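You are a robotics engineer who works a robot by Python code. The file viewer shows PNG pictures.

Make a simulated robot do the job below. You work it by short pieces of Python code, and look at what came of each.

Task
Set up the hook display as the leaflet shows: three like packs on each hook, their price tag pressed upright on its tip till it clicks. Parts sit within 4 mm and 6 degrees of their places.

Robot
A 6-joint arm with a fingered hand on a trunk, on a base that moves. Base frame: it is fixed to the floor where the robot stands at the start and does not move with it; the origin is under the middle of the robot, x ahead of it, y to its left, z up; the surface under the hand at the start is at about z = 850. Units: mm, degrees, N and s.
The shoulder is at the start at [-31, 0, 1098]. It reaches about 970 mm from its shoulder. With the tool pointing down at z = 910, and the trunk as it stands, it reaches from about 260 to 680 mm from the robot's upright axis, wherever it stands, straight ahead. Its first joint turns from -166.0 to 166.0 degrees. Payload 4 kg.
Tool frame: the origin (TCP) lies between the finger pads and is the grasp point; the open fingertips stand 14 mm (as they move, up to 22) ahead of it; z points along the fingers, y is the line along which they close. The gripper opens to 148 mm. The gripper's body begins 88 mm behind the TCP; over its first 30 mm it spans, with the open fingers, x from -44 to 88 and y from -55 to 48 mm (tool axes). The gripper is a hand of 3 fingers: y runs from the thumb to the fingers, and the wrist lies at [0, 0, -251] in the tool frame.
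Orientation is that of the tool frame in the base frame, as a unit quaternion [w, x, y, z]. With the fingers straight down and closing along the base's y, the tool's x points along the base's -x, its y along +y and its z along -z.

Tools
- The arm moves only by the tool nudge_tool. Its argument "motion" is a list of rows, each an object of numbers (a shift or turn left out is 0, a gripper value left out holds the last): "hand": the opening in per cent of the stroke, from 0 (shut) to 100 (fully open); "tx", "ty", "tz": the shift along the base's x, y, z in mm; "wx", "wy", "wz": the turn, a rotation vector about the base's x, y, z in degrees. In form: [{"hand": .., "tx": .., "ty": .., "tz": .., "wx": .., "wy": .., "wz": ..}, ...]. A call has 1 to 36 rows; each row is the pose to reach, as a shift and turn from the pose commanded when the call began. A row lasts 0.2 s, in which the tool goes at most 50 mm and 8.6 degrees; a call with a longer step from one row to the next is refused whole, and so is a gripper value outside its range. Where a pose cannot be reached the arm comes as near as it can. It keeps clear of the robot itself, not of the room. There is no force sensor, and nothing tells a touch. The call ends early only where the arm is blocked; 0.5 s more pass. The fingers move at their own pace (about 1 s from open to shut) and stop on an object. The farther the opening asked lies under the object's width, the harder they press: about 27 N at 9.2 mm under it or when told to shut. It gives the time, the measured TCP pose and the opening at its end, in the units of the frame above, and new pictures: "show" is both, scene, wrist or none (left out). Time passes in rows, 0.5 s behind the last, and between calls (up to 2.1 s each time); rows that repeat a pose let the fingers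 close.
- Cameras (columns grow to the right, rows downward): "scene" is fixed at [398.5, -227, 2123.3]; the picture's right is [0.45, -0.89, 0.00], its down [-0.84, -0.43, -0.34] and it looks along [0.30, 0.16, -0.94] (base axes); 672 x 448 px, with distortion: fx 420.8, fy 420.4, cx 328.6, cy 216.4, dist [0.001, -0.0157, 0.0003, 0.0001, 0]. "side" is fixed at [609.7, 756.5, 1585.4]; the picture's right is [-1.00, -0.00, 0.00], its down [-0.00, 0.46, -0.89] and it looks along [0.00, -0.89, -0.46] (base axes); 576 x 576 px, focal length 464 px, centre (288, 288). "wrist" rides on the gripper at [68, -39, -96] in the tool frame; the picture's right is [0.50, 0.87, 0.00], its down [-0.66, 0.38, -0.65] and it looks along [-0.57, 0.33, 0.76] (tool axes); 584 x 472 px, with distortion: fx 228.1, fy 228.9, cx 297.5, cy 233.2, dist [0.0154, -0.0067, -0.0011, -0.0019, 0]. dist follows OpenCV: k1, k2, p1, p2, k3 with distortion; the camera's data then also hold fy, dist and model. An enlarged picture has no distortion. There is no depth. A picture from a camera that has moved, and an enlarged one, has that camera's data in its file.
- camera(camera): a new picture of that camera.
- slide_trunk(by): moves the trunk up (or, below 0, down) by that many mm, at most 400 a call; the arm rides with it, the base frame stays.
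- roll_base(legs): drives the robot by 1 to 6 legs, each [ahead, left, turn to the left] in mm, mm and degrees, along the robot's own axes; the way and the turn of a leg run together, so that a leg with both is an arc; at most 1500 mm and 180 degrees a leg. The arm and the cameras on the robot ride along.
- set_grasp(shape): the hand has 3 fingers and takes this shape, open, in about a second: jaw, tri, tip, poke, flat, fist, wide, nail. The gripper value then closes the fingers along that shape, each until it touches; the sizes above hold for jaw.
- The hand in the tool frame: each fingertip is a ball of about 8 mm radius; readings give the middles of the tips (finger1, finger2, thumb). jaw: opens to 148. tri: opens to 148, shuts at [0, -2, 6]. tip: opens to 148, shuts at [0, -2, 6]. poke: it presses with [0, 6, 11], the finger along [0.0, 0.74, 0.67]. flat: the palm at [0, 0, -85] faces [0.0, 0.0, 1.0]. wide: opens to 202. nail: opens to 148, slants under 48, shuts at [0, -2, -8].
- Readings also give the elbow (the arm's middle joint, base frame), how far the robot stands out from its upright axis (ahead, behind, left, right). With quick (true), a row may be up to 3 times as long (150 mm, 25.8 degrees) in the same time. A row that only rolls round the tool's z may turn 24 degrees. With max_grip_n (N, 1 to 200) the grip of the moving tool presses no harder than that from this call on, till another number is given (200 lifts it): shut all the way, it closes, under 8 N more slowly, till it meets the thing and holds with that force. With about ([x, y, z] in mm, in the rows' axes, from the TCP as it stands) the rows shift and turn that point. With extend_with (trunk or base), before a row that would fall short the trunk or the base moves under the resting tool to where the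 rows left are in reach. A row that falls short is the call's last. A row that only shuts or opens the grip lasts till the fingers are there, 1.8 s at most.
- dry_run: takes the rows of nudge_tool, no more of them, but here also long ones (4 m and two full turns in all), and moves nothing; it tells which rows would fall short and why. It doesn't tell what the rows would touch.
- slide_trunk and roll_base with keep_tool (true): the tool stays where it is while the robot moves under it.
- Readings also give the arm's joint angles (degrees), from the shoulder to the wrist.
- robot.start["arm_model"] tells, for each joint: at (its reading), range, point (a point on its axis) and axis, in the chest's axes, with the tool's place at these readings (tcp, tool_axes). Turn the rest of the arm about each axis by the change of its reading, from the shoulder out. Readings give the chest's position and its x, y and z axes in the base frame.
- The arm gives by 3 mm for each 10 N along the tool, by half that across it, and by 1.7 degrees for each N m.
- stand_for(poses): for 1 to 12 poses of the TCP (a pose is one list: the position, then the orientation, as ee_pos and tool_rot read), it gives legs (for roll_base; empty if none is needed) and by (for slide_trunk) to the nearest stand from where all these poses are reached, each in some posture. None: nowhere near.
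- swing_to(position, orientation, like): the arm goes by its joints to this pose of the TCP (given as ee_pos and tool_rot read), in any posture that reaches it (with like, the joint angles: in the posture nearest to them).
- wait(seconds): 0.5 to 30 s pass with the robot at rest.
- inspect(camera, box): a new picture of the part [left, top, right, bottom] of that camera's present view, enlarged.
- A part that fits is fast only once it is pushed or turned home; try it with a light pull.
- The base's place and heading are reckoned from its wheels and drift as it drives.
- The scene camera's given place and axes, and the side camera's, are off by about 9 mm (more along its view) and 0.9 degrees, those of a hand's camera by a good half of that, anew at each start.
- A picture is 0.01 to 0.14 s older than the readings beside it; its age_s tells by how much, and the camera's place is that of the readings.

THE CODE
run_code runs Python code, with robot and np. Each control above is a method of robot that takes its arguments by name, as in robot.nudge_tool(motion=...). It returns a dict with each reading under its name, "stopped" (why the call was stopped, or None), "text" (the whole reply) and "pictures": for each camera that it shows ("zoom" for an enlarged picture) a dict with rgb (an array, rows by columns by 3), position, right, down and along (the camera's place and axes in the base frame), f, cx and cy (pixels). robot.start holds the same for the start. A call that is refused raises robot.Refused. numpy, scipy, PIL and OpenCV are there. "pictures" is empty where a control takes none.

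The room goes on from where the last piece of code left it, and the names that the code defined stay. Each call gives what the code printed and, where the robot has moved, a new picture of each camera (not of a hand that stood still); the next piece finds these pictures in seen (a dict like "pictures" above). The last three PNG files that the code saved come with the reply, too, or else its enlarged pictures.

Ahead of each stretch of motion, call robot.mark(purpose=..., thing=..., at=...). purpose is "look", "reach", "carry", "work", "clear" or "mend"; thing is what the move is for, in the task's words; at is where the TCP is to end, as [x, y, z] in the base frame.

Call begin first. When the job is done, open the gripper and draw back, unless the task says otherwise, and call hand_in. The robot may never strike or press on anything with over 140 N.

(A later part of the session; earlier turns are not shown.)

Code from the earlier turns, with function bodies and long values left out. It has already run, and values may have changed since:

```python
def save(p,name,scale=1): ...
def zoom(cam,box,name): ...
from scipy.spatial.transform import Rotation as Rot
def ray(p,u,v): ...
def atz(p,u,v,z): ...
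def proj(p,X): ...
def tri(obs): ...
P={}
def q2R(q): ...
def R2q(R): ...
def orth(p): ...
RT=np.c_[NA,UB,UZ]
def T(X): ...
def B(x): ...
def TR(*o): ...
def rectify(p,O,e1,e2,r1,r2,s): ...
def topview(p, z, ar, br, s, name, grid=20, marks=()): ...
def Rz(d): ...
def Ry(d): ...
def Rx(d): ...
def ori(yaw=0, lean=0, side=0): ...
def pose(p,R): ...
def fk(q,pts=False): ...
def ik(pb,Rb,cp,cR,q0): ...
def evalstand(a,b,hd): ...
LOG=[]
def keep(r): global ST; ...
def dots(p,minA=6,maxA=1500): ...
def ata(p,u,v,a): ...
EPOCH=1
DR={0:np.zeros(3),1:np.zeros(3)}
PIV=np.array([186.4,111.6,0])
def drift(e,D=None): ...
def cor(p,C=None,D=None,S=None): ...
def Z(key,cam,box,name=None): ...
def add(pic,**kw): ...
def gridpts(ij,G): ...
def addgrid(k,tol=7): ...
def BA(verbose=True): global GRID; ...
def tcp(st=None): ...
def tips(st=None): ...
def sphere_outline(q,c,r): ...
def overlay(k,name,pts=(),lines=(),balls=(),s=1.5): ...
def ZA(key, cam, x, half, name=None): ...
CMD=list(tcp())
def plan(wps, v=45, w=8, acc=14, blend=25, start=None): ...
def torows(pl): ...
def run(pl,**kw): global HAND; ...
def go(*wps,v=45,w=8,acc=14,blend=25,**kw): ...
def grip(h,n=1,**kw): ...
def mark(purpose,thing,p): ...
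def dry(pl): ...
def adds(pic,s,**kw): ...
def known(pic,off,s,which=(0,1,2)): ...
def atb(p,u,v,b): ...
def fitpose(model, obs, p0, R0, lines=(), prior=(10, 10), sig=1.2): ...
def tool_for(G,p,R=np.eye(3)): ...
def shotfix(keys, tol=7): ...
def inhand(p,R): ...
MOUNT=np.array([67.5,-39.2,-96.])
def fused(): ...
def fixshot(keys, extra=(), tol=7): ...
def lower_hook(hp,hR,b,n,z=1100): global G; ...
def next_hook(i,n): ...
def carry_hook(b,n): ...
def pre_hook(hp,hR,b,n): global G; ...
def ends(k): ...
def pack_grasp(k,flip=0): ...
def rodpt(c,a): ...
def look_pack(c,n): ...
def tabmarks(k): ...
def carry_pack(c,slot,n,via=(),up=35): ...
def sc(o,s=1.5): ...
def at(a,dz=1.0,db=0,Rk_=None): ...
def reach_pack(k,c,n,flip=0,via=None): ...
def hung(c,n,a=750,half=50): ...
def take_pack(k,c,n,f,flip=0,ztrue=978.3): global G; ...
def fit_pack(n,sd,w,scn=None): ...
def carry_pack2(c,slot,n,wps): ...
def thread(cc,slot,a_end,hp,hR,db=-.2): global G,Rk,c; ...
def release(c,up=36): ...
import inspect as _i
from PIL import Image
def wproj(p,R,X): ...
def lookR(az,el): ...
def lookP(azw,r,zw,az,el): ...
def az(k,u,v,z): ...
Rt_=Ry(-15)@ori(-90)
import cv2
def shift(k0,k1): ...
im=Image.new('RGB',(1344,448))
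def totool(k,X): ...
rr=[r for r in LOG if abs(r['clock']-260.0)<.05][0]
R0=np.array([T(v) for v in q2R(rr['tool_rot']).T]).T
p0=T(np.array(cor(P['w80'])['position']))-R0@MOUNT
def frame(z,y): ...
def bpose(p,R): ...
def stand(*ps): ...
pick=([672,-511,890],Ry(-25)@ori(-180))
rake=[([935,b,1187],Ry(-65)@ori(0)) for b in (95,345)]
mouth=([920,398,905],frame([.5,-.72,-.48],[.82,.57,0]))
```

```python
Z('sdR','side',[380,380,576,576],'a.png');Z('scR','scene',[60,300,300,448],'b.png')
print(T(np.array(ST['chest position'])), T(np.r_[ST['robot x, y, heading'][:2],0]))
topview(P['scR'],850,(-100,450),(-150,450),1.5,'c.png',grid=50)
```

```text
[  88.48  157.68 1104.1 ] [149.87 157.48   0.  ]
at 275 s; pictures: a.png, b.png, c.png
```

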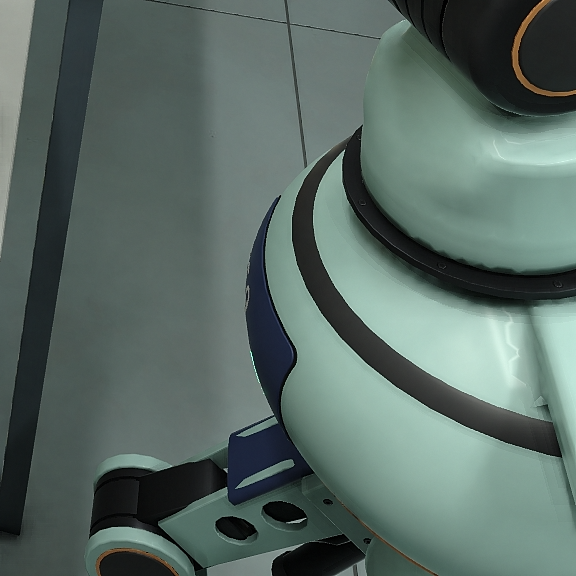

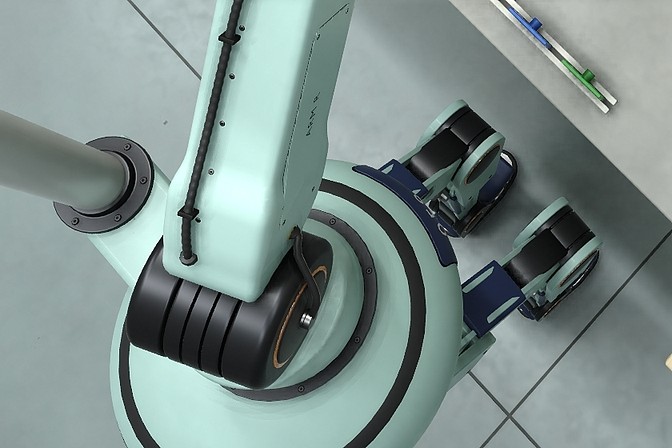

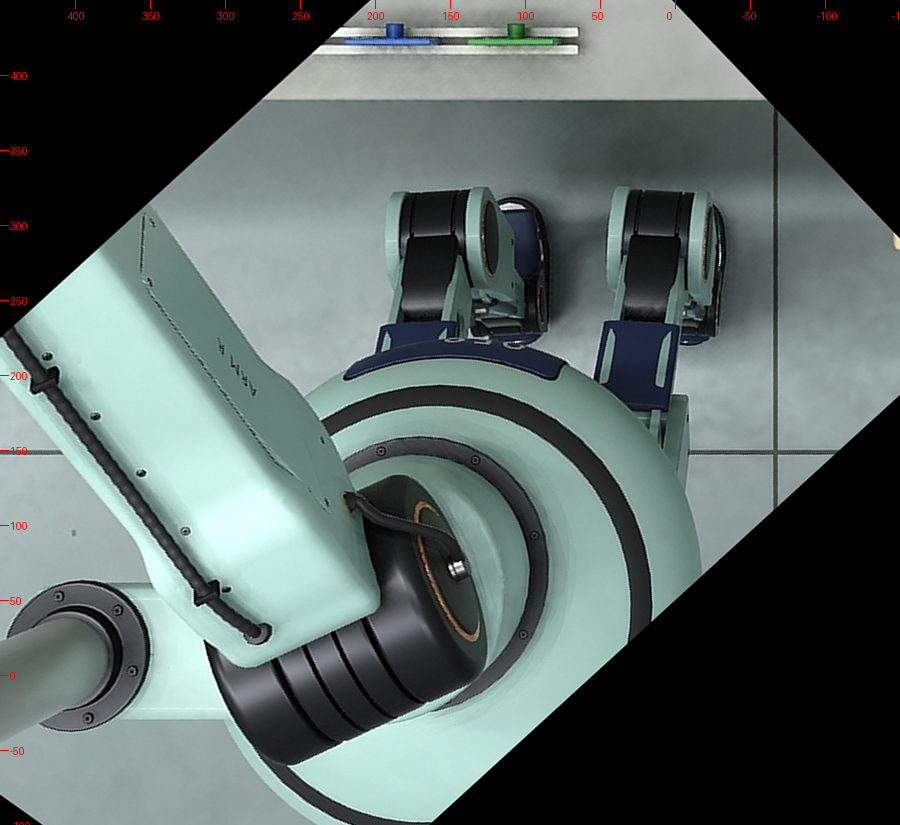

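```python
def handpts(h):
    rt=8+.73*h;S=[]
    def cap(a,b,ra,rb,n,nm):
        for t in np.linspace(0,1,n): S.append((*(np.array(a)*(1-t)+np.array(b)*t),ra*(1-t)+rb*t,nm))
    for i,an in enumerate((30,150,270)):
        e=np.array([np.cos(np.radians(an)),np.sin(np.radians(an)),0]);q=lambda r,z:e*r+[0,0,z]
        a,b,c_,d=q(33,-88),q(44+.33*(rt-8),-39.5),q(25+.75*(rt-8),-13),q(rt,6)
        cap(a,b,13,14,7,i);cap(b,c_,14,13,5,i);cap(c_,d,13,10,5,i)
    for an in range(0,360,20):
        for z in (-96,-112,-128): S.append((40*np.cos(np.radians(an)),40*np.sin(np.radians(an)),z,10,3))
    cap([0,0,-140],[0,0,-205],42,42,5,4);S.append((0,0,-251,62,5));S.append((68,-39,-102,22,6));S.append((52,-30,-125,14,6))
    return np.array(S,float)
NM=['f1','f2','thumb','palm','neck','wrist','cam','strip']
def box(X,lo,hi):
    d=np.maximum(np.array(lo)-X,X-np.array(hi));return np.linalg.norm(np.maximum(d,0),axis=1)+np.minimum(d.max(1),0)
def seg(X,a,b,r):
    a,b=np.array(a,float),np.array(b,float);t=np.clip((X-a)@(b-a)/((b-a)@(b-a)),0,1);return np.linalg.norm(X-a-t[:,None]*(b-a),axis=1)-r
def bracket(X):
    d2=np.maximum(-((X[:,0]-959)*.46+(X[:,2]-1251)*.888),X[:,2]-1318);db=np.abs(X[:,1]-296)-3
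    return np.where((d2>0)&(db>0),np.hypot(d2,db),np.maximum(d2,db))
OB={'wall':lambda X:959-X[:,0],'panel':lambda X:box(X,[864,-116,850],[869.5,383,1158]),'post':lambda X:box(X,[806,377,850],[872,385,1113]),
 'shelf':lambda X:box(X,[784,-84,1318],[959,351,1650]),'bracket':bracket,'bench':lambda X:box(X,[383,-1500,820],[959,407,850]),'ledge':lambda X:box(X,[830,435,800],[959,960,857]),
 'hung':lambda X:box(X,[689,-83,968],[822,350,1113]),'rim':lambda X:box(X,[376,428,600],[830,442,863]),
 'tap':lambda X:np.min([seg(X,[899,695,860],[899,700,1130],22),seg(X,[899,700,1130],[810,710,1205],18),seg(X,[810,710,1205],[713,711,1130],18),seg(X,[713,711,1130],[713,711,1065],18),seg(X,[899,645,920],[899,645,1010],15),seg(X,[899,640,920],[899,750,920],18)],axis=0),
 'rack':lambda X:box(X,[603,-132,850],[643,40,918]),'bottles':lambda X:box(X,[615,-385,850],[815,-165,1005]),'sign':lambda X:box(X,[661,-427,850],[945,-420,1007]),'tags':lambda X:box(X,[413,65,850],[437,380,886])}
def stripframe(g):
    g=np.radians(g);d=np.array([-np.cos(g),0,np.sin(g)]);u=np.array([-np.sin(g),0,-np.cos(g)]);return np.c_[d,u,np.cross(d,u)]
SF=stripframe(47);SO=np.array([0,-2,6.])+SF@[-12,12,0]   # held end, top corner (tool frame)
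def strippts():
    return np.array([[*(SO+SF@[x,y,0]),2,7] for x in np.linspace(0,283,30) for y in (-2,-22,-42)])
def clear(p,R,h=0,strip=False,skip=(),n=4):
    S=handpts(h)
    if strip: S=np.r_[S,strippts()]
    X=p+S[:,:3]@R.T;o=[]
    for k,f in OB.items():
        if k in skip: continue
        d=f(X)-S[:,3]
        for m in (S[:,4]<7,S[:,4]==7):
            if m.any(): i=np.argmin(np.where(m,d,1e9));o.append((round(float(d[i]),1),k,NM[int(S[i,4])]))
    return sorted(o)[:n]
def rakepose(C,L,phi,rho=0,psi=0):
    # the point L along the strip's centre line lies at C
    f=np.radians(phi);D=Rz(psi)@np.array([0,-np.cos(f),-np.sin(f)]);U=Rz(psi)@np.array([-1.,0,0]);U=Rot.from_rotvec(D*np.radians(-rho)).as_matrix()@U
    R=np.c_[D,U,np.cross(D,U)]@SF.T;return np.array(C,float)-R@(SO+SF@[L,-22,0]),R
cpT=T(np.array(ST['chest position']))-T(np.r_[ST['robot x, y, heading'][:2],0]);cRT=RT.T@np.array(ST['chest axes']).T
def jq(p,R,base,q0=(0,30,0,70,0,70,0)):
    q,e=ik(p,R,np.r_[base,0]+cpT,cRT,q0);return np.round(q).tolist(),round(e,1)
print(jq(CMD[0],CMD[1],(150,157.5)))
for nm,C,L,phi in [('Y',(924,220,985),262,50),('Y',(924,220,985),262,42),('Yend',(924,315,985),262,50),('B',(924,112,985),268,55),('B',(924,112,985),268,62),('Blie',(924,177,924),270,32),('Blie',(924,177,924),270,38),('Bend',(924,290,924),270,55)]:
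  for rho in (0,15,-15):
    p,R=rakepose(C,L,phi,rho);print(nm,phi,rho,np.round(p),'U',np.round(R@SF[:,1],2),clear(p,R,0,True),jq(p,R,(280,230)))
```

```text
([-39.0, 84.0, 0.0, 12.0, -113.0, 107.0, 32.0], np.float64(10.8))
Y 50 0 [ 910.  382. 1181.] U [-1.  0.  0.] [(13.0, 'wall', 'strip'), (18.1, 'panel', 'f2'), (29.1, 'wall', 'f1'), (32.5, 'panel', 'strip')] ([-27.0, 73.0, 0.0, 12.0, -100.0, 140.0, 60.0], np.float64(164.5))
Y 50 15 [ 911.  379. 1183.] U [-0.97 -0.2   0.17] [(13.7, 'wall', 'strip'), (24.5, 'panel', 'thumb'), (25.1, 'wall', 'f1'), (33.2, 'panel', 'strip')] ([-28.0, 75.0, 0.0, 12.0, -109.0, 133.0, 47.0], np.float64(133.3))
Y 50 -15 [ 910.  385. 1179.] U [-0.97  0.2  -0.17] [(9.6, 'panel', 'f2'), (13.7, 'wall', 'strip'), (31.3, 'wall', 'f1'), (33.2, 'panel', 'strip')] ([-25.0, 67.0, 0.0, 12.0, -75.0, 146.0, 90.0], np.float64(189.7))
Y 42 0 [ 910.  408. 1157.] U [-1.  0.  0.] [(2.8, 'panel', 'f2'), (13.0, 'wall', 'strip'), (29.1, 'wall', 'f1'), (31.5, 'post', 'strip')] ([-28.0, 77.0, 0.0, 12.0, -108.0, 141.0, 59.0], np.float64(170.1))
Y 42 15 [ 911.  405. 1159.] U [-0.97 -0.17  0.19] [(8.7, 'panel', 'f2'), (13.7, 'wall', 'strip'), (25.1, 'wall', 'f1'), (33.2, 'panel', 'strip')] ([-29.0, 79.0, 0.0, 12.0, -116.0, 134.0, 46.0], np.float64(138.9))
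Y 42 -15 [ 910.  410. 1154.] U [-0.97  0.17 -0.19] [(8.2, 'panel', 'f2'), (13.7, 'wall', 'strip'), (31.0, 'post', 'strip'), (31.3, 'wall', 'f1')] ([-27.0, 71.0, 0.0, 12.0, -80.0, 147.0, 92.0], np.float64(195.2))
Yend 50 0 [ 910.  477. 1181.] U [-1.  0.  0.] [(13.0, 'wall', 'strip'), (29.1, 'wall', 'f1'), (30.0, 'post', 'strip'), (32.5, 'panel', 'strip')] ([-34.0, 74.0, 0.0, 12.0, -106.0, 140.0, 56.0], np.float64(201.1))
Yend 50 15 [ 911.  474. 1183.] U [-0.97 -0.2   0.17] [(13.7, 'wall', 'strip'), (25.1, 'wall', 'f1'), (30.7, 'post', 'strip'), (33.2, 'panel', 'strip')] ([-35.0, 76.0, 0.0, 12.0, -114.0, 133.0, 43.0], np.float64(169.1))
Yend 50 -15 [ 910.  480. 1179.] U [-0.97  0.2  -0.17] [(13.7, 'wall', 'strip'), (30.7, 'post', 'strip'), (31.3, 'wall', 'f1'), (33.2, 'panel', 'strip')] ([-32.0, 66.0, 0.0, 12.0, -63.0, 146.0, 104.0], np.float64(225.9))
B 55 0 [ 910.  260. 1199.] U [-1. -0. -0.] [(-35.8, 'shelf', 'neck'), (-4.7, 'bracket', 'palm'), (13.0, 'wall', 'strip'), (28.1, 'panel', 'thumb')] ([-19.0, 69.0, 0.0, 12.0, -94.0, 136.0, 61.0], np.float64(132.3))
B 55 15 [ 911.  257. 1201.] U [-0.97 -0.21  0.15] [(-46.3, 'shelf', 'neck'), (-29.8, 'bracket', 'neck'), (13.7, 'wall', 'strip'), (25.1, 'wall', 'f1')] ([-20.0, 71.0, 0.0, 12.0, -101.0, 129.0, 49.0], np.float64(100.9))
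B 55 -15 [ 910.  263. 1197.] U [-0.97  0.21 -0.15] [(-9.7, 'shelf', 'neck'), (9.8, 'bracket', 'palm'), (13.7, 'wall', 'strip'), (27.2, 'panel', 'f2')] ([-17.0, 65.0, 0.0, 12.0, -77.0, 141.0, 81.0], np.float64(159.3))
B 62 0 [ 910.  232. 1216.] U [-1. -0.  0.] [(-50.3, 'shelf', 'neck'), (-32.7, 'bracket', 'neck'), (13.0, 'wall', 'strip'), (29.1, 'wall', 'f1')] ([-17.0, 66.0, 0.0, 12.0, -89.0, 134.0, 58.0], np.float64(130.9))
B 62 15 [ 911.  229. 1218.] U [-0.97 -0.23  0.12] [(-55.4, 'shelf', 'neck'), (-8.0, 'bracket', 'cam'), (13.7, 'wall', 'strip'), (25.1, 'wall', 'f1')] ([-18.0, 67.0, 0.0, 12.0, -95.0, 128.0, 48.0], np.float64(99.1))
B 62 -15 [ 910.  236. 1214.] U [-0.97  0.23 -0.12] [(-43.5, 'shelf', 'neck'), (-13.4, 'bracket', 'neck'), (13.7, 'wall', 'strip'), (31.3, 'wall', 'f1')] ([-15.0, 63.0, 0.0, 12.0, -74.0, 140.0, 77.0], np.float64(158.7))
Blie 32 0 [ 910.  398. 1065.] U [-1.  0.  0.] [(-10.2, 'post', 'f2'), (-8.1, 'panel', 'f2'), (13.0, 'wall', 'strip'), (29.1, 'wall', 'f1')] ([-27.0, 83.0, 0.0, 12.0, -104.0, 142.0, 73.0], np.float64(169.2))
Blie 32 15 [ 911.  397. 1068.] U [-0.97 -0.14  0.22] [(-17.2, 'post', 'f2'), (-13.7, 'panel', 'f2'), (13.7, 'wall', 'strip'), (25.1, 'wall', 'f1')] ([-27.0, 87.0, 0.0, 12.0, -117.0, 135.0, 54.0], np.float64(140.0))
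Blie 32 -15 [ 910.  400. 1062.] U [-0.97  0.14 -0.22] [(-3.3, 'post', 'f2'), (-0.5, 'panel', 'f2'), (13.7, 'wall', 'strip'), (30.7, 'post', 'strip')] ([-26.0, 76.0, 0.0, 12.0, -69.0, 145.0, 112.0], np.float64(188.7))
Blie 38 0 [ 910.  383. 1087.] U [-1.  0. -0.] [(-14.2, 'post', 'f2'), (-12.8, 'panel', 'f2'), (13.0, 'wall', 'strip'), (25.3, 'hung', 'f2')] ([-27.0, 80.0, 0.0, 12.0, -99.0, 141.0, 73.0], np.float64(162.3))
Blie 38 15 [ 911.  380. 1090.] U [-0.97 -0.16  0.2 ] [(-13.7, 'panel', 'f2'), (1.5, 'post', 'f2'), (13.7, 'wall', 'strip'), (25.1, 'wall', 'f1')] ([-27.0, 83.0, 0.0, 12.0, -111.0, 135.0, 55.0], np.float64(133.2))
Blie 38 -15 [ 910.  385. 1084.] U [-0.97  0.16 -0.2 ] [(-17.4, 'post', 'f2'), (-16.0, 'panel', 'f2'), (13.7, 'wall', 'strip'), (29.9, 'hung', 'f2')] ([-25.0, 74.0, 0.0, 12.0, -67.0, 144.0, 109.0], np.float64(182.4))
Bend 55 0 [ 910.  439. 1140.] U [-1. -0. -0.] [(13.0, 'wall', 'strip'), (26.5, 'panel', 'f2'), (29.1, 'wall', 'f1'), (30.0, 'post', 'strip')] ([-32.0, 73.0, 0.0, 12.0, -85.0, 140.0, 72.0], np.float64(184.9))
Bend 55 15 [ 911.  436. 1142.] U [-0.97 -0.21  0.15] [(12.5, 'panel', 'f2'), (13.7, 'wall', 'strip'), (25.1, 'wall', 'f1'), (30.7, 'post', 'strip')] ([-33.0, 76.0, 0.0, 12.0, -99.0, 133.0, 53.0], np.float64(155.3))
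Bend 55 -15 [ 910.  442. 1138.] U [-0.97  0.21 -0.15] [(13.7, 'wall', 'strip'), (30.7, 'post', 'strip'), (31.3, 'wall', 'f1'), (33.2, 'panel', 'strip')] ([-27.0, 65.0, 0.0, 12.0, -43.0, 142.0, 117.0], np.float64(203.4))
at 275 s; pictures: none, as the robot has not moved
```

```python
RC=np.array(robot.start['arm_model']['tool_axes']).T
print(jq(CMD[0],CMD[1],(150,157.5)),ST['joint angles'])
from scipy.optimize import minimize
def setgrip(g,e=12,t=12):
    global SF,SO
    SF=stripframe(g);SO=np.array([0,-2,6.])+SF@[-e,t,0]
def best(C,phis,Lmax=272,rhos=(-45,-30,-15,0,15,30),psis=(0,5),das=(0,6)):
    o=[]
    for phi in phis:
        for rho in rhos:
            for psi in psis:
              for da in das:
                p,R=rakepose(np.array(C)+[da,0,0],Lmax,phi,rho,psi);c_=clear(p,R,0,True,skip=('rack','bottles','sign','tags','tap','rim'),n=3);o.append((c_[0][0],phi,rho,psi,da,np.round(p).tolist(),c_))
    return sorted(o,key=lambda x:-x[0])
for g in (25,35,47,60):
    setgrip(g);print('gamma',g)
    for x in best((924,112,985),(45,50,55,62,70,80))[:3]: print('  B',x)
    for phi in (20,26,32): print('  lie',best((924,177,924),(phi,),274)[0])
```

```text
([-24.0, 40.0, 0.0, 44.0, -10.0, 74.0, 25.0], np.float64(0.0)) [-24.3, 39.9, 0.0, 45.1, -10.1, 73.1, 25.4]
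gamma 25
  B (17.4, 62, -45, 5, 0, [900.0, 242.0, 1212.0], [(17.4, 'wall', 'strip'), (18.9, 'panel', 'f2'), (25.3, 'shelf', 'cam')])
  B (15.7, 62, -30, 0, 0, [910.0, 241.0, 1214.0], [(15.7, 'wall', 'strip'), (20.3, 'shelf', 'cam'), (24.4, 'panel', 'f2')])
  B (14.5, 62, -30, 5, 0, [898.0, 239.0, 1214.0], [(14.5, 'wall', 'strip'), (20.3, 'shelf', 'cam'), (26.2, 'panel', 'strip')])
  lie (18.9, 20, -45, 0, 0, [912.0, 429.0, 1006.0], [(18.9, 'wall', 'strip'), (20.0, 'post', 'f2'), (22.1, 'panel', 'f2')])
  lie (12.6, 26, -45, 0, 6, [918.0, 419.0, 1031.0], [(12.6, 'post', 'f2'), (12.9, 'wall', 'strip'), (14.7, 'panel', 'f2')])
  lie (2.5, 32, -45, 0, 6, [918.0, 406.0, 1056.0], [(2.5, 'post', 'f2'), (4.7, 'panel', 'f2'), (12.9, 'wall', 'strip')])
gamma 35
  B (15.1, 55, -30, 0, 0, [910.0, 268.0, 1198.0], [(15.1, 'panel', 'f2'), (15.7, 'wall', 'strip'), (19.5, 'bracket', 'f1')])
  B (14.5, 55, -30, 5, 0, [897.0, 266.0, 1198.0], [(14.5, 'wall', 'strip'), (16.8, 'panel', 'f2'), (23.7, 'panel', 'strip')])
  B (13.7, 55, -15, 0, 0, [909.0, 265.0, 1200.0], [(13.7, 'wall', 'strip'), (16.0, 'bracket', 'f1'), (16.5, 'shelf', 'neck')])
  lie (18.9, 20, -45, 0, 0, [912.0, 430.0, 1006.0], [(18.9, 'wall', 'strip'), (23.8, 'wall', 'thumb'), (26.5, 'ledge', 'wrist')])
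  lie (18.4, 26, -45, 0, 0, [912.0, 420.0, 1032.0], [(18.4, 'post', 'f2'), (18.9, 'wall', 'strip'), (21.0, 'panel', 'f2')])
  lie (9.4, 32, -45, 0, 6, [918.0, 407.0, 1057.0], [(9.4, 'post', 'f2'), (12.1, 'panel', 'f2'), (12.9, 'wall', 'strip')])
gamma 47
  B (15.7, 55, -45, 5, 0, [899.0, 269.0, 1197.0], [(15.7, 'panel', 'f2'), (17.4, 'wall', 'strip'), (22.0, 'bracket', 'f1')])
  B (14.5, 55, -30, 5, 0, [897.0, 266.0, 1199.0], [(14.5, 'shelf', 'neck'), (14.5, 'wall', 'strip'), (18.5, 'bracket', 'f1')])
  B (13.7, 50, -15, 0, 0, [910.0, 283.0, 1186.0], [(13.7, 'wall', 'strip'), (17.0, 'panel', 'thumb'), (18.7, 'bracket', 'f1')])
  lie (17.8, 20, -45, 5, 0, [891.0, 428.0, 1007.0], [(17.8, 'post', 'strip'), (17.8, 'wall', 'strip'), (20.3, 'panel', 'strip')])
  lie (15.9, 26, -45, 5, 0, [891.0, 418.0, 1033.0], [(15.9, 'post', 'f2'), (17.7, 'post', 'strip'), (17.7, 'wall', 'strip')])
  lie (10.8, 32, -45, 0, 0, [913.0, 407.0, 1058.0], [(10.8, 'wall', 'cam'), (13.7, 'post', 'f2'), (16.6, 'panel', 'f2')])
gamma 60
  B (13.3, 50, -30, 5, 0, [897.0, 284.0, 1185.0], [(13.3, 'panel', 'f2'), (14.5, 'wall', 'strip'), (21.5, 'panel', 'strip')])
  B (11.2, 55, -45, 5, 0, [900.0, 269.0, 1198.0], [(11.2, 'shelf', 'palm'), (11.4, 'bracket', 'f1'), (12.0, 'wall', 'cam')])
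  B (9.5, 45, 0, 0, 0, [911.0, 298.0, 1174.0], [(9.5, 'panel', 'thumb'), (13.0, 'wall', 'strip'), (18.1, 'wall', 'cam')])
  lie (17.8, 20, -45, 5, 0, [891.0, 429.0, 1008.0], [(17.8, 'post', 'strip'), (17.8, 'wall', 'strip'), (20.3, 'panel', 'strip')])
  lie (17.7, 26, -45, 5, 0, [892.0, 419.0, 1034.0], [(17.7, 'post', 'strip'), (17.7, 'wall', 'strip'), (18.9, 'post', 'f2')])
  lie (9.6, 32, -45, 5, 6, [899.0, 406.0, 1059.0], [(9.6, 'post', 'f2'), (11.6, 'wall', 'strip'), (12.2, 'panel', 'f2')])
at 275 s; pictures: none, as the robot has not moved
```

```python
SK=('rack','bottles','sign','tags','rim')
for g in (20,28,35,42):
    setgrip(g);o=[]
    for phi in (45,50,55,60,65):
      for rho in (0,-6,-12):
        for L in (262,272):
          for psi in (0,4):
            cs=[clear(*rakepose((924,112+s,985),L,phi,rho,psi),0,True,skip=SK,n=2) for s in (-10,20,50,80,110,170)]
            m=min(cs,key=lambda c_:c_[0][0]);o.append((m[0][0],phi,rho,L,psi,m))
    print('gamma',g)
    for rho in (0,-6,-12): print('  ',max([x for x in o if x[2]==rho],key=lambda x:x[0]))
    for phi in (26,30,34): print('  lie',best((924,177,924),(phi,),275,rhos=(-45,-30,-15,0),psis=(0,3),das=(-6,0,6))[0])
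```

```text
gamma 20
   (13.0, 55, 0, 272, 0, [(13.0, 'wall', 'strip'), (14.7, 'panel', 'thumb')])
   (13.1, 60, -6, 262, 0, [(13.1, 'wall', 'strip'), (20.0, 'panel', 'thumb')])
   (13.4, 60, -12, 262, 0, [(13.4, 'wall', 'strip'), (18.2, 'panel', 'f2')])
  lie (9.1, 26, -45, 0, -6, [906.0, 419.0, 1032.0], [(9.1, 'post', 'f2'), (11.3, 'panel', 'f2'), (24.9, 'wall', 'strip')])
  lie (2.9, 30, -45, 0, 6, [918.0, 411.0, 1048.0], [(2.9, 'post', 'f2'), (5.0, 'panel', 'f2'), (12.9, 'wall', 'strip')])
  lie (-4.6, 34, -45, 0, 6, [918.0, 402.0, 1064.0], [(-4.6, 'post', 'f2'), (-2.2, 'panel', 'f2'), (12.9, 'wall', 'strip')])
gamma 28
   (12.6, 55, 0, 272, 4, [(12.6, 'wall', 'strip'), (19.6, 'panel', 'thumb')])
   (13.1, 55, -6, 272, 0, [(13.1, 'wall', 'strip'), (17.8, 'panel', 'thumb')])
   (13.4, 55, -12, 272, 0, [(13.4, 'wall', 'strip'), (17.3, 'panel', 'thumb')])
  lie (15.1, 26, -45, 0, 0, [912.0, 420.0, 1032.0], [(15.1, 'post', 'f2'), (17.3, 'panel', 'f2'), (18.9, 'wall', 'strip')])
  lie (9.5, 30, -45, 0, 6, [918.0, 412.0, 1049.0], [(9.5, 'post', 'f2'), (11.6, 'panel', 'f2'), (12.9, 'wall', 'strip')])
  lie (1.8, 34, -45, 0, 6, [918.0, 403.0, 1065.0], [(1.8, 'post', 'f2'), (4.0, 'panel', 'f2'), (12.9, 'wall', 'strip')])
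gamma 35
   (9.9, 55, 0, 262, 4, [(9.9, 'bracket', 'wrist'), (10.5, 'shelf', 'neck')])
   (12.2, 55, -6, 262, 4, [(12.2, 'wall', 'strip'), (12.4, 'panel', 'thumb')])
   (13.4, 55, -12, 262, 0, [(13.4, 'wall', 'strip'), (15.4, 'panel', 'thumb')])
  lie (18.9, 26, -45, 0, 0, [912.0, 420.0, 1033.0], [(18.9, 'wall', 'strip'), (19.3, 'post', 'f2'), (21.8, 'panel', 'f2')])
  lie (12.9, 30, -45, 0, 6, [918.0, 412.0, 1049.0], [(12.9, 'wall', 'strip'), (14.0, 'post', 'f2'), (16.6, 'panel', 'f2')])
  lie (6.3, 34, -45, 0, 6, [918.0, 403.0, 1065.0], [(6.3, 'post', 'f2'), (9.0, 'panel', 'f2'), (12.9, 'wall', 'strip')])
gamma 42
   (3.3, 50, 0, 272, 4, [(3.3, 'shelf', 'neck'), (8.4, 'panel', 'thumb')])
   (5.7, 50, -6, 272, 4, [(5.7, 'panel', 'thumb'), (11.7, 'shelf', 'neck')])
   (12.1, 50, -12, 272, 0, [(12.1, 'panel', 'thumb'), (13.4, 'wall', 'strip')])
  lie (20.9, 26, -45, 0, -6, [906.0, 421.0, 1033.0], [(20.9, 'post', 'f2'), (23.5, 'panel', 'f2'), (24.5, 'wall', 'cam')])
  lie (16.1, 30, -45, 0, 0, [912.0, 413.0, 1050.0], [(16.1, 'post', 'f2'), (18.5, 'wall', 'cam'), (18.7, 'panel', 'f2')])
  lie (10.6, 34, -45, 0, 6, [918.0, 403.0, 1066.0], [(10.6, 'post', 'f2'), (12.5, 'wall', 'cam'), (12.9, 'wall', 'strip')])
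at 275 s; pictures: none, as the robot has not moved
```

```python
def rakepose(C,L,phi,rho=0,tau=0):
    f,t=np.radians(phi),np.radians(tau);D=np.array([np.sin(t),-np.cos(t)*np.cos(f),-np.cos(t)*np.sin(f)]);U=np.array([-1.,0,0]);U-=D*(U@D);U/=np.linalg.norm(U)
    U=Rot.from_rotvec(D*np.radians(-rho)).as_matrix()@U
    R=np.c_[D,U,np.cross(D,U)]@SF.T;return np.array(C,float)-R@(SO+SF@[L,-22,0]),R
for g in (18,23):
  setgrip(g,11,13);print('gamma',g)
  for C,phi,tau in [((925,130,1225),0,4),((925,190,1090),30,4),((925,192,995),55,5),((927,194,950),72,6),((928,197,926),90,6),((928,212,926),97,6),((928,212,922),97,7),((928,290,926),97,6),((928,345,926),97,6),((928,100,926),97,6)]:
    p,R=rakepose(C,283,phi,0,tau);print(C,phi,np.round(p),clear(p,R,0,True,skip=SK,n=3),jq(p,R,(280,200),(0,20,0,80,0,20,60)))
OB['r13']=lambda X:np.minimum(box(X,[661,-558,856],[945,-554,900]),box(X,[661,-467,856],[945,-463,900]))
setgrip(22,11,13);pp=np.array([661+11-2.2,-507,900-13+5.6]);Rpk=Ry(-22)@ori(0)
print(pp,clear(pp,Rpk,12),jq(pp,Rpk,(280,100),(55,50,0,40,0,60,-150)))
print(jq([470,-448,1080],Rpk,(150,157),(55,50,0,40,0,60,-150)))
```

```text
gamma 18
(925, 130, 1225) 0 [ 891.  402. 1227.] [(12.0, 'wall', 'strip'), (25.7, 'panel', 'thumb'), (32.9, 'bracket', 'strip')] ([-35.0, 17.0, 0.0, 106.0, -123.0, 63.0, 137.0], np.float64(0.0))
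(925, 190, 1090) 30 [ 891.  425. 1228.] [(12.0, 'wall', 'strip'), (23.7, 'panel', 'strip'), (50.3, 'wall', 'f1')] ([-37.0, 16.0, 0.0, 102.0, -114.0, 56.0, 158.0], np.float64(0.0))
(925, 192, 995) 55 [ 886.  346. 1219.] [(12.1, 'wall', 'strip'), (15.9, 'panel', 'strip'), (30.0, 'shelf', 'palm')] ([-26.0, 8.0, 0.0, 113.0, 55.0, -43.0, 11.0], np.float64(0.0))
(927, 194, 950) 72 [ 884.  276. 1208.] [(10.1, 'wall', 'strip'), (12.3, 'panel', 'strip'), (16.4, 'shelf', 'cam')] ([-14.0, 4.0, 0.0, 119.0, 33.0, -35.0, 45.0], np.float64(0.0))
(928, 197, 926) 90 [ 885.  195. 1197.] [(4.8, 'panel', 'f2'), (9.1, 'wall', 'strip'), (11.5, 'shelf', 'cam')] ([1.0, 3.0, 0.0, 122.0, -2.0, -31.0, 91.0], np.float64(0.0))
(928, 212, 926) 97 [ 885.  177. 1195.] [(1.0, 'panel', 'f2'), (9.1, 'wall', 'strip'), (9.6, 'shelf', 'cam')] ([5.0, 3.0, 0.0, 121.0, -11.0, -32.0, 106.0], np.float64(0.0))
(928, 212, 922) 97 [ 880.  177. 1190.] [(-1.4, 'panel', 'f2'), (7.1, 'panel', 'strip'), (9.1, 'wall', 'strip')] ([5.0, 4.0, 0.0, 123.0, -10.0, -35.0, 105.0], np.float64(0.0))
(928, 290, 926) 97 [ 885.  255. 1195.] [(1.0, 'panel', 'f2'), (9.1, 'wall', 'strip'), (9.6, 'shelf', 'cam')] ([-8.0, 4.0, 0.0, 121.0, 12.0, -32.0, 87.0], np.float64(0.0))
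(928, 345, 926) 97 [ 885.  310. 1195.] [(1.0, 'panel', 'f2'), (9.1, 'wall', 'strip'), (9.6, 'shelf', 'cam')] ([-16.0, 5.0, 0.0, 119.0, 26.0, -34.0, 75.0], np.float64(0.0))
(928, 100, 926) 97 [ 885.   65. 1195.] [(1.0, 'panel', 'f2'), (9.1, 'wall', 'strip'), (9.6, 'shelf', 'cam')] ([21.0, 7.0, 0.0, 117.0, -39.0, -37.0, 129.0], np.float64(0.0))
gamma 23
(925, 130, 1225) 0 [ 891.  403. 1227.] [(12.0, 'wall', 'strip'), (28.2, 'panel', 'thumb'), (32.9, 'bracket', 'strip')] ([-37.0, 20.0, 0.0, 102.0, -117.0, 67.0, 133.0], np.float64(0.0))
(925, 190, 1090) 30 [ 891.  425. 1228.] [(12.0, 'wall', 'strip'), (23.7, 'panel', 'strip'), (49.7, 'wall', 'f1')] ([-38.0, 18.0, 0.0, 98.0, -106.0, 58.0, 151.0], np.float64(0.0))
(925, 192, 995) 55 [ 887.  346. 1219.] [(12.1, 'wall', 'strip'), (15.9, 'panel', 'strip'), (22.6, 'shelf', 'palm')] ([-27.0, 8.0, 0.0, 109.0, 66.0, -42.0, 0.0], np.float64(0.0))
(927, 194, 950) 72 [ 884.  276. 1209.] [(9.2, 'shelf', 'cam'), (10.1, 'wall', 'strip'), (12.3, 'panel', 'strip')] ([-15.0, 3.0, 0.0, 116.0, 45.0, -29.0, 33.0], np.float64(0.0))
(928, 197, 926) 90 [ 885.  195. 1197.] [(3.8, 'shelf', 'cam'), (7.9, 'panel', 'f2'), (9.1, 'wall', 'strip')] ([1.0, 2.0, 0.0, 119.0, -2.0, -22.0, 92.0], np.float64(0.0))
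(928, 212, 926) 97 [ 885.  177. 1195.] [(2.0, 'shelf', 'cam'), (4.1, 'panel', 'f2'), (9.1, 'wall', 'strip')] ([5.0, 2.0, 0.0, 119.0, -18.0, -24.0, 112.0], np.float64(0.0))
(928, 212, 922) 97 [ 880.  177. 1190.] [(0.8, 'panel', 'f2'), (7.1, 'panel', 'strip'), (8.2, 'shelf', 'cam')] ([5.0, 2.0, 0.0, 121.0, -16.0, -27.0, 110.0], np.float64(0.0))
(928, 290, 926) 97 [ 885.  255. 1195.] [(2.0, 'shelf', 'cam'), (4.1, 'panel', 'f2'), (9.1, 'wall', 'strip')] ([-7.0, 2.0, 0.0, 119.0, 13.0, -23.0, 86.0], np.float64(0.0))
(928, 345, 926) 97 [ 885.  310. 1195.] [(2.0, 'shelf', 'cam'), (4.1, 'panel', 'f2'), (9.1, 'wall', 'strip')] ([-15.0, 4.0, 0.0, 117.0, 32.0, -26.0, 70.0], np.float64(0.0))
(928, 100, 926) 97 [ 885.   65. 1195.] [(2.0, 'shelf', 'cam'), (4.1, 'panel', 'f2'), (9.1, 'wall', 'strip')] ([21.0, 6.0, 0.0, 114.0, -50.0, -31.0, 139.0], np.float64(0.0))
[ 669.8 -507.   892.6] [(2.6, 'r13', 'thumb'), (21.6, 'bench', 'f1'), (35.6, 'sign', 'palm'), (72.6, 'bottles', 'palm')] ([62.0, 61.0, 0.0, 47.0, 31.0, 60.0, -165.0], np.float64(0.0))
([70.0, 46.0, 0.0, 47.0, 30.0, 77.0, -164.0], np.float64(0.0))
at 275 s; pictures: none, as the robot has not moved
```

```python
def stripframe(g,sx=-1):
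    g=np.radians(g);d=np.array([sx*np.cos(g),0,np.sin(g)]);u=np.array([sx*np.sin(g),0,-np.cos(g)]);return np.c_[d,u,np.cross(d,u)]
def setgrip(g,e=12,t=12,sx=-1):
    global SF,SO
    SF=stripframe(g,sx);SO=np.array([0,-2,6.])+SF@[-e,t,0]
K3=('rack','bottles','sign','tags','rim','tap','r13','ledge','bench')
for sx in (1,-1):
 for g in (15,22,29,36):
  for t in (12,):
    setgrip(g,11,t,sx);o=[]
    for rho in (-15,0,15):
      for tau in (-3,0,3,6):
        for Ca in (924,932):
            for z in range(900,945,2):
                cs=[clear(*rakepose((Ca,b_,z),283,93,rho,tau),0,True,skip=K3,n=2) for b_ in (200,290,330)]
                m=min(cs,key=lambda c_:c_[0][0])
                if m[0][0]>=3: o.append((z,rho,tau,Ca,np.round(rakepose((Ca,200,z),283,93,rho,tau)[0]).tolist(),m));break
    print(sx,g,t,sorted(o)[:1],sorted([x for x in o if x[1]==0])[:1])
```

```text
1 15 12 [(924, 0, 6, 924, [880.0, 188.0, 1194.0], [(3.2, 'panel', 'f1'), (6.0, 'hung', 'cam')])] [(924, 0, 6, 924, [880.0, 188.0, 1194.0], [(3.2, 'panel', 'f1'), (6.0, 'hung', 'cam')])]
1 22 12 [(920, -15, 0, 924, [909.0, 192.0, 1194.0], [(3.5, 'panel', 'f1'), (13.7, 'wall', 'strip')])] [(920, 0, 0, 924, [908.0, 188.0, 1194.0], [(3.8, 'panel', 'f1'), (13.0, 'wall', 'strip')])]
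1 29 12 [(914, -15, 0, 924, [910.0, 191.0, 1189.0], [(4.5, 'panel', 'f1'), (5.9, 'shelf', 'neck')])] [(914, 0, 0, 924, [909.0, 188.0, 1189.0], [(4.1, 'panel', 'f1'), (10.8, 'shelf', 'neck')])]
1 36 12 [(912, 15, 3, 924, [895.0, 184.0, 1186.0], [(4.0, 'panel', 'f1'), (7.5, 'shelf', 'neck')])] [(914, 0, 6, 924, [880.0, 188.0, 1186.0], [(4.6, 'panel', 'f1'), (7.1, 'panel', 'strip')])]
-1 15 12 [(924, -15, 6, 924, [880.0, 188.0, 1194.0], [(3.5, 'panel', 'f2'), (8.8, 'panel', 'strip')])] [(926, 0, 6, 924, [880.0, 184.0, 1196.0], [(3.4, 'panel', 'f2'), (8.1, 'panel', 'strip')])]
-1 22 12 [(922, -15, 6, 924, [880.0, 188.0, 1193.0], [(4.8, 'panel', 'f2'), (5.6, 'shelf', 'cam')])] [(922, 0, 6, 924, [880.0, 184.0, 1193.0], [(4.0, 'panel', 'f2'), (8.0, 'panel', 'strip')])]
-1 29 12 [] []
-1 36 12 [] []
at 275 s; pictures: none, as the robot has not moved
```

```python
print('body front',atb(P['sdR'],245,300,170),atb(P['sdR'],245,300,140),'knee',atb(P['sdR'],84,560,250))
setgrip(29,11,12,1);BASE=(285,122)
def keyposes(bt):
    return [((820,bt,1226),180),((924,bt,1226),180),((924,bt,1140),162),((924,bt,1050),141),((924,bt,990),124),((924,bt,945),109),((924,bt,920),97),((924,bt,915),88)]
for bt in (199,88):
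    q=(50,20,0,100,-75,-85,35)
    for C,phi in keyposes(bt)+[((924,290,915),88),((924,345,915),88)]:
        p,R=rakepose(C,283,phi);q,e=jq(p,R,BASE,q);print(C,phi,np.round(p),clear(p,R,0,True,skip=K3,n=2),q,e)
pp=np.array([661+11-2.9,-513,900-12+5.2]);Rpk=Ry(-29)@ori(-180)
print(pp,clear(pp,Rpk,12),jq(pp,Rpk,BASE,(55,50,0,40,0,60,15)))
for s,psi in [(45,30),(45,36),(50,36),(40,40)]:
    R=Rz(psi)@Rx(-s)@ori(-90);p=np.array([924,400,966.])+R@[0,4,-6];print(s,psi,np.round(R[:,2],2),clear(p,R,18),jq(p,R,BASE,(-40,50,0,40,0,60,0)))
```

```text
body front [219.08 170.   812.45] [212.39 140.   780.28] knee [299.56 250.   611.24]
(820, 199, 1226) 180 [ 805.  -76. 1228.] [(54.3, 'hung', 'cam'), (60.8, 'shelf', 'f1')] [46.0, 16.0, 0.0, 109.0, -75.0, -83.0, 48.0] 0.0
(924, 199, 1226) 180 [ 909.  -76. 1228.] [(12.4, 'panel', 'thumb'), (13.0, 'wall', 'strip')] [38.0, 26.0, 0.0, 92.0, -72.0, -74.0, 54.0] 0.0
(924, 199, 1140) 162 [ 909.  -62. 1227.] [(13.0, 'wall', 'strip'), (19.3, 'panel', 'thumb')] [36.0, 21.0, 0.0, 92.0, -80.0, -66.0, 44.0] 0.0
(924, 199, 1050) 141 [ 909.  -13. 1225.] [(5.3, 'shelf', 'neck'), (13.0, 'wall', 'strip')] [30.0, 14.0, 0.0, 97.0, -86.0, -52.0, 32.0] 0.0
(924, 199, 990) 124 [ 909.   47. 1219.] [(-3.9, 'shelf', 'neck'), (13.0, 'wall', 'strip')] [20.0, 7.0, 0.0, 103.0, -88.0, -35.0, 22.0] 0.0
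(924, 199, 945) 109 [ 909.  111. 1206.] [(0.4, 'shelf', 'neck'), (13.0, 'wall', 'strip')] [7.0, 4.0, 0.0, 107.0, -86.0, -16.0, 10.0] 0.0
(924, 199, 920) 97 [ 909.  167. 1193.] [(7.4, 'shelf', 'neck'), (10.1, 'panel', 'f1')] [-4.0, 4.0, 0.0, 108.0, -156.0, 2.0, 74.0] 0.0
(924, 199, 915) 88 [ 909.  211. 1190.] [(3.5, 'panel', 'f1'), (9.8, 'shelf', 'neck')] [-13.0, 6.0, 0.0, 106.0, -94.0, 13.0, 7.0] 0.0
(924, 290, 915) 88 [ 909.  302. 1190.] [(3.5, 'panel', 'f1'), (8.9, 'bracket', 'wrist')] [-25.0, 10.0, 0.0, 101.0, -87.0, 24.0, 4.0] 0.0
(924, 345, 915) 88 [ 909.  357. 1190.] [(3.5, 'panel', 'f1'), (10.5, 'shelf', 'neck')] [-31.0, 14.0, 0.0, 96.0, -83.0, 30.0, 2.0] 0.0
(820, 88, 1226) 180 [ 805. -187. 1228.] [(70.1, 'panel', 'strip'), (90.0, 'shelf', 'strip')] [54.0, 28.0, 0.0, 91.0, -80.0, -88.0, 56.0] 0.0
(924, 88, 1226) 180 [ 909. -187. 1228.] [(13.0, 'wall', 'strip'), (31.6, 'wall', 'f2')] [46.0, 37.0, 0.0, 72.0, -78.0, -79.0, 64.0] 0.0
(924, 88, 1140) 162 [ 909. -173. 1227.] [(13.0, 'wall', 'strip'), (31.6, 'wall', 'f2')] [45.0, 33.0, 0.0, 74.0, -86.0, -73.0, 53.0] 0.0
(924, 88, 1050) 141 [ 909. -124. 1225.] [(13.0, 'wall', 'strip'), (31.6, 'wall', 'f2')] [40.0, 23.0, 0.0, 83.0, -92.0, -61.0, 37.0] 0.0
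(924, 88, 990) 124 [ 909.  -64. 1219.] [(2.2, 'shelf', 'neck'), (13.0, 'wall', 'strip')] [33.0, 14.0, 0.0, 93.0, -95.0, -47.0, 25.0] 0.0
(924, 88, 945) 109 [ 909.    0. 1206.] [(0.4, 'shelf', 'neck'), (13.0, 'wall', 'strip')] [22.0, 8.0, 0.0, 102.0, -93.0, -30.0, 13.0] 0.0
(924, 88, 920) 97 [ 909.   56. 1193.] [(7.4, 'shelf', 'neck'), (10.1, 'panel', 'f1')] [11.0, 5.0, 0.0, 106.0, -87.0, -14.0, -1.0] 0.0
(924, 88, 915) 88 [ 909.  100. 1190.] [(3.5, 'panel', 'f1'), (9.8, 'shelf', 'neck')] [3.0, 4.0, 0.0, 108.0, -38.0, -2.0, -55.0] 0.0
(924, 290, 915) 88 [ 909.  302. 1190.] [(3.5, 'panel', 'f1'), (8.9, 'bracket', 'wrist')] [-25.0, 10.0, 0.0, 101.0, 93.0, -24.0, -176.0] 0.0
(924, 345, 915) 88 [ 909.  357. 1190.] [(3.5, 'panel', 'f1'), (10.5, 'shelf', 'neck')] [-31.0, 14.0, 0.0, 96.0, 97.0, -30.0, -178.0] 0.0
[ 669.1 -513.   893.2] [(1.6, 'r13', 'thumb'), (20.9, 'bench', 'f2'), (25.7, 'sign', 'cam'), (67.1, 'bottles', 'thumb')] ([66.0, 65.0, 0.0, 42.0, 39.0, 62.0, 9.0], np.float64(0.0))
45 30 [ 0.35 -0.61 -0.71] [(-2.1, 'wall', 'f2'), (4.4, 'post', 'thumb'), (7.2, 'panel', 'thumb'), (59.2, 'hung', 'thumb')] ([-38.0, 73.0, 0.0, 12.0, -50.0, 93.0, 7.0], np.float64(4.1))
45 36 [ 0.42 -0.57 -0.71] [(-0.3, 'post', 'thumb'), (-0.3, 'wall', 'f2'), (2.3, 'panel', 'thumb'), (54.8, 'hung', 'thumb')] ([-38.0, 63.0, 0.0, 33.0, -51.0, 82.0, 11.0], np.float64(0.0))
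50 36 [ 0.45 -0.62 -0.64] [(1.2, 'post', 'thumb'), (1.8, 'wall', 'f2'), (3.7, 'panel', 'thumb'), (55.3, 'hung', 'thumb')] ([-39.0, 64.0, 0.0, 34.0, -56.0, 83.0, 14.0], np.float64(0.0))
40 40 [ 0.41 -0.49 -0.77] [(-5.1, 'post', 'thumb'), (-3.0, 'panel', 'thumb'), (-2.4, 'wall', 'f2'), (52.0, 'hung', 'thumb')] ([-36.0, 58.0, 0.0, 41.0, -47.0, 76.0, 9.0], np.float64(0.0))
at 275 s; pictures: none, as the robot has not moved
```

```python
mark('reach','strip to rake out the hidden packs',[560,100,1180])
go(([770,406,1103],None,26,10),([715,385,1160],Ry(-15)@ori(-100),20),([560,100,1180],Ry(-20)@ori(-150),14),v=42,blend=30)
r=keep(robot.slide_trunk(by=-110,keep_tool=True));print(r['text'])
p,R=tcp();print(p-CMD[0],T(np.array(ST['chest position'])))
Z('sdR2','side',[330,330,576,576],'a.png');Z('scR2','scene',[60,270,320,448]);topview(P['scR2'],850,(-100,450),(-150,450),1.5,'b.png',grid=50)
```

```text
t 278.5 rows 14 tcp [ 557.21   98.69 1179.1 ] err [-2.79 -1.31 -0.9 ] [-0.13 -0.02  0.15] gap 20.6 tips [[16.2, 9.4, 6.0], [-16.0, 9.0, 6.1], [-0.4, -18.0, 5.4]] q [ 11. -12.   0. 110.   6.  54.  47.]
clock: 280.7
ee_pos: [562.3, -51.9, 1181.0]
tool_rot: [0.069, 0.977, 0.126, 0.159]
finger_gap: 20.6
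shape: jaw
fingertips: [[16.2, 9.4, 6.0], [-16.0, 9.0, 6.1], [-0.4, -18.0, 5.4]]
joint angles: [12.0, -14.1, 0.0, 91.0, 6.3, 72.3, 47.6]
elbow: [173.4, 127.3, 1365.1]
trunk travel left (down, up): [-140.0, 177.0]
robot x, y, heading: [186.6, 111.7, -15.2]
stands out: [453.0, 316.0, 341.0, 260.0]
chest position: [121.9, 129.6, 997.6]
chest axes: [[0.9443, -0.2618, -0.1996], [0.2671, 0.9637, 0.0], [0.1923, -0.0533, 0.9799]]
[-3.74 -0.85  1.  ] [ 82.83 157.46 997.6 ]
at 281 s; pictures: scene, wrist, side, a.png, b.png
```

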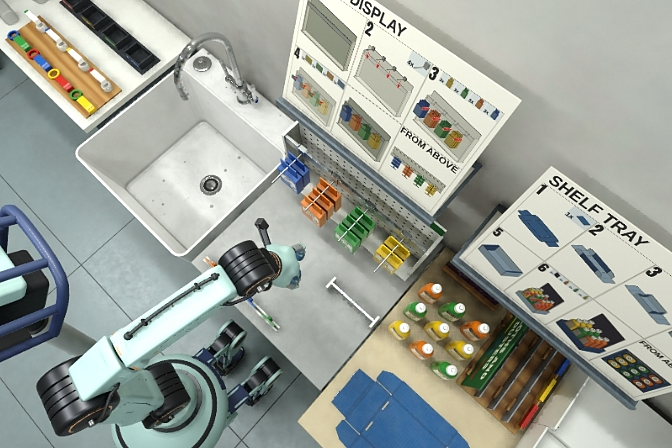

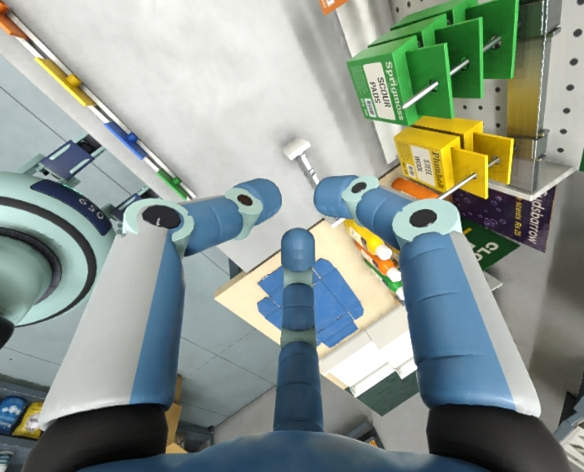

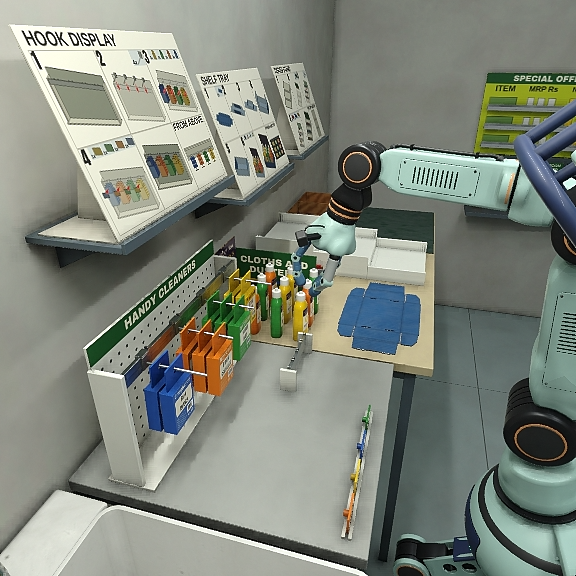

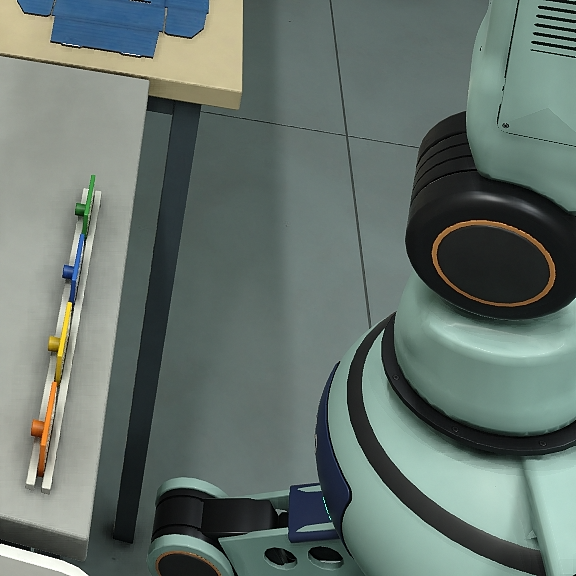

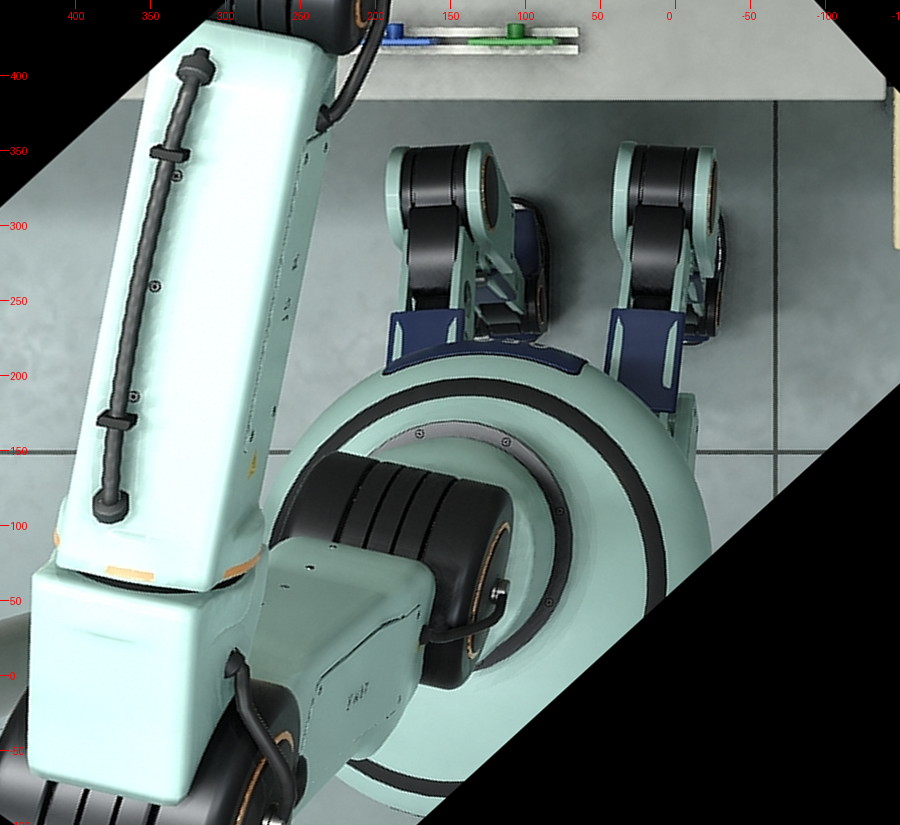

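```python
cpT=T(np.array(ST['chest position']))-T(np.r_[ST['robot x, y, heading'][:2],0]);cRT=RT.T@np.array(ST['chest axes']).T
BASE=(325,120);q=(50,20,0,100,80,80,-110);ok=True
for C,phi in keyposes(199)+[((924,100,915),88),((924,290,915),88),((924,355,915),88)]:
    p,R=rakepose(C,283,phi);q,e=jq(p,R,BASE,q);print(C,phi,q,e)
print(jq(pp,Rpk,BASE,(55,50,0,40,0,60,15)))
R=Rz(33)@Rx(-48)@ori(-90);print(jq(np.array([918,408,966.])+R@[0,4,-6],R,BASE,(-40,50,0,40,0,60,0)))
print('body',atb(P['sdR2'],316,450,170),'knee',atb(P['sdR2'],148,560,250))
```

```text
(820, 199, 1226) 180 [52.0, 4.0, 0.0, 106.0, 102.0, 86.0, -116.0] 0.0
(924, 199, 1226) 180 [42.0, 14.0, 0.0, 90.0, 104.0, 75.0, -113.0] 0.0
(924, 199, 1140) 162 [41.0, 10.0, 0.0, 88.0, 95.0, 69.0, -121.0] 0.0
(924, 199, 1050) 141 [34.0, 3.0, 0.0, 92.0, 84.0, 56.0, -130.0] 0.0
(924, 199, 990) 124 [23.0, -4.0, 0.0, 96.0, 73.0, 40.0, -134.0] 0.0
(924, 199, 945) 109 [8.0, -8.0, 0.0, 100.0, 50.0, 22.0, -124.0] 0.0
(924, 199, 920) 97 [-6.0, -8.0, 0.0, 101.0, -8.0, 14.0, -74.0] 0.0
(924, 199, 915) 88 [-16.0, -6.0, 0.0, 100.0, -49.0, 22.0, -40.0] 0.0
(924, 100, 915) 88 [1.0, -8.0, 0.0, 102.0, -1.0, 14.0, -91.0] 0.0
(924, 290, 915) 88 [-29.0, -1.0, 0.0, 94.0, -62.0, 33.0, -24.0] 0.0
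(924, 355, 915) 88 [-37.0, 5.0, 0.0, 88.0, -66.0, 40.0, -20.0] 0.0
([70.0, 54.0, 0.0, 45.0, 40.0, 70.0, 10.0], np.float64(0.0))
([-43.0, 53.0, 0.0, 34.0, -55.0, 93.0, 11.0], np.float64(0.0))
body [197.24 170.   698.04] knee [330.44 250.   602.33]
at 281 s; pictures: none, as the robot has not moved
```

```python
p_before=tcp()[0]
mark('reach','strip to rake out the hidden packs',[560,100,1180])
r=keep(robot.roll_base(legs=[[175,-38,0]],keep_tool=True));print(r['text'])
EPOCH=2;DR[2]=DR[1].copy()
p,R=tcp();print(p-CMD[0],np.degrees(Rot.from_matrix(R@CMD[1].T).as_rotvec()),T(np.array(ST['chest position'])),T(np.r_[ST['robot x, y, heading'][:2],0]),DR,PIV)
Z('w85','wrist',[330,0,584,205],'a.png');ZA('sd85','side',p,50);ZA('sc85','scene',p,60)
overlay('sd85','b.png',balls=[(x,10) for x in tips()]) if False else None
```

```text
clock: 287.2
ee_pos: [569.9, -54.4, 1179.2]
tool_rot: [0.069, 0.977, 0.127, 0.159]
finger_gap: 20.6
shape: jaw
fingertips: [[16.2, 9.4, 6.0], [-16.0, 9.0, 6.1], [-0.4, -18.0, 5.4]]
joint angles: [11.4, -33.9, 0.0, 108.3, 6.0, 74.6, 48.4]
elbow: [180.6, 119.1, 1350.2]
trunk travel left (down, up): [-140.0, 177.0]
robot x, y, heading: [307.2, 46.9, -15.5]
stands out: [325.0, 316.0, 341.0, 260.0]
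chest position: [243.1, 65.2, 997.7]
chest axes: [[0.9444, -0.2612, -0.1996], [0.2665, 0.9638, 0.0], [0.1924, -0.0532, 0.9799]]
stopped in leg 1: the robot was blocked (the scanner: something stands in the base's way); the commanded pose is now the measured one
[ 4.25 -1.23 -0.8 ] [-0.3   0.05  0.24] [216.83 127.79 997.7 ] [283.49 127.29   0.  ] {0: array([0., 0., 0.]), 1: array([ 0.29, -1.06, -0.02]), 2: array([ 0.29, -1.06, -0.02])} [186.4 111.6   0. ]
at 287 s; pictures: scene, wrist, side, a.png
```

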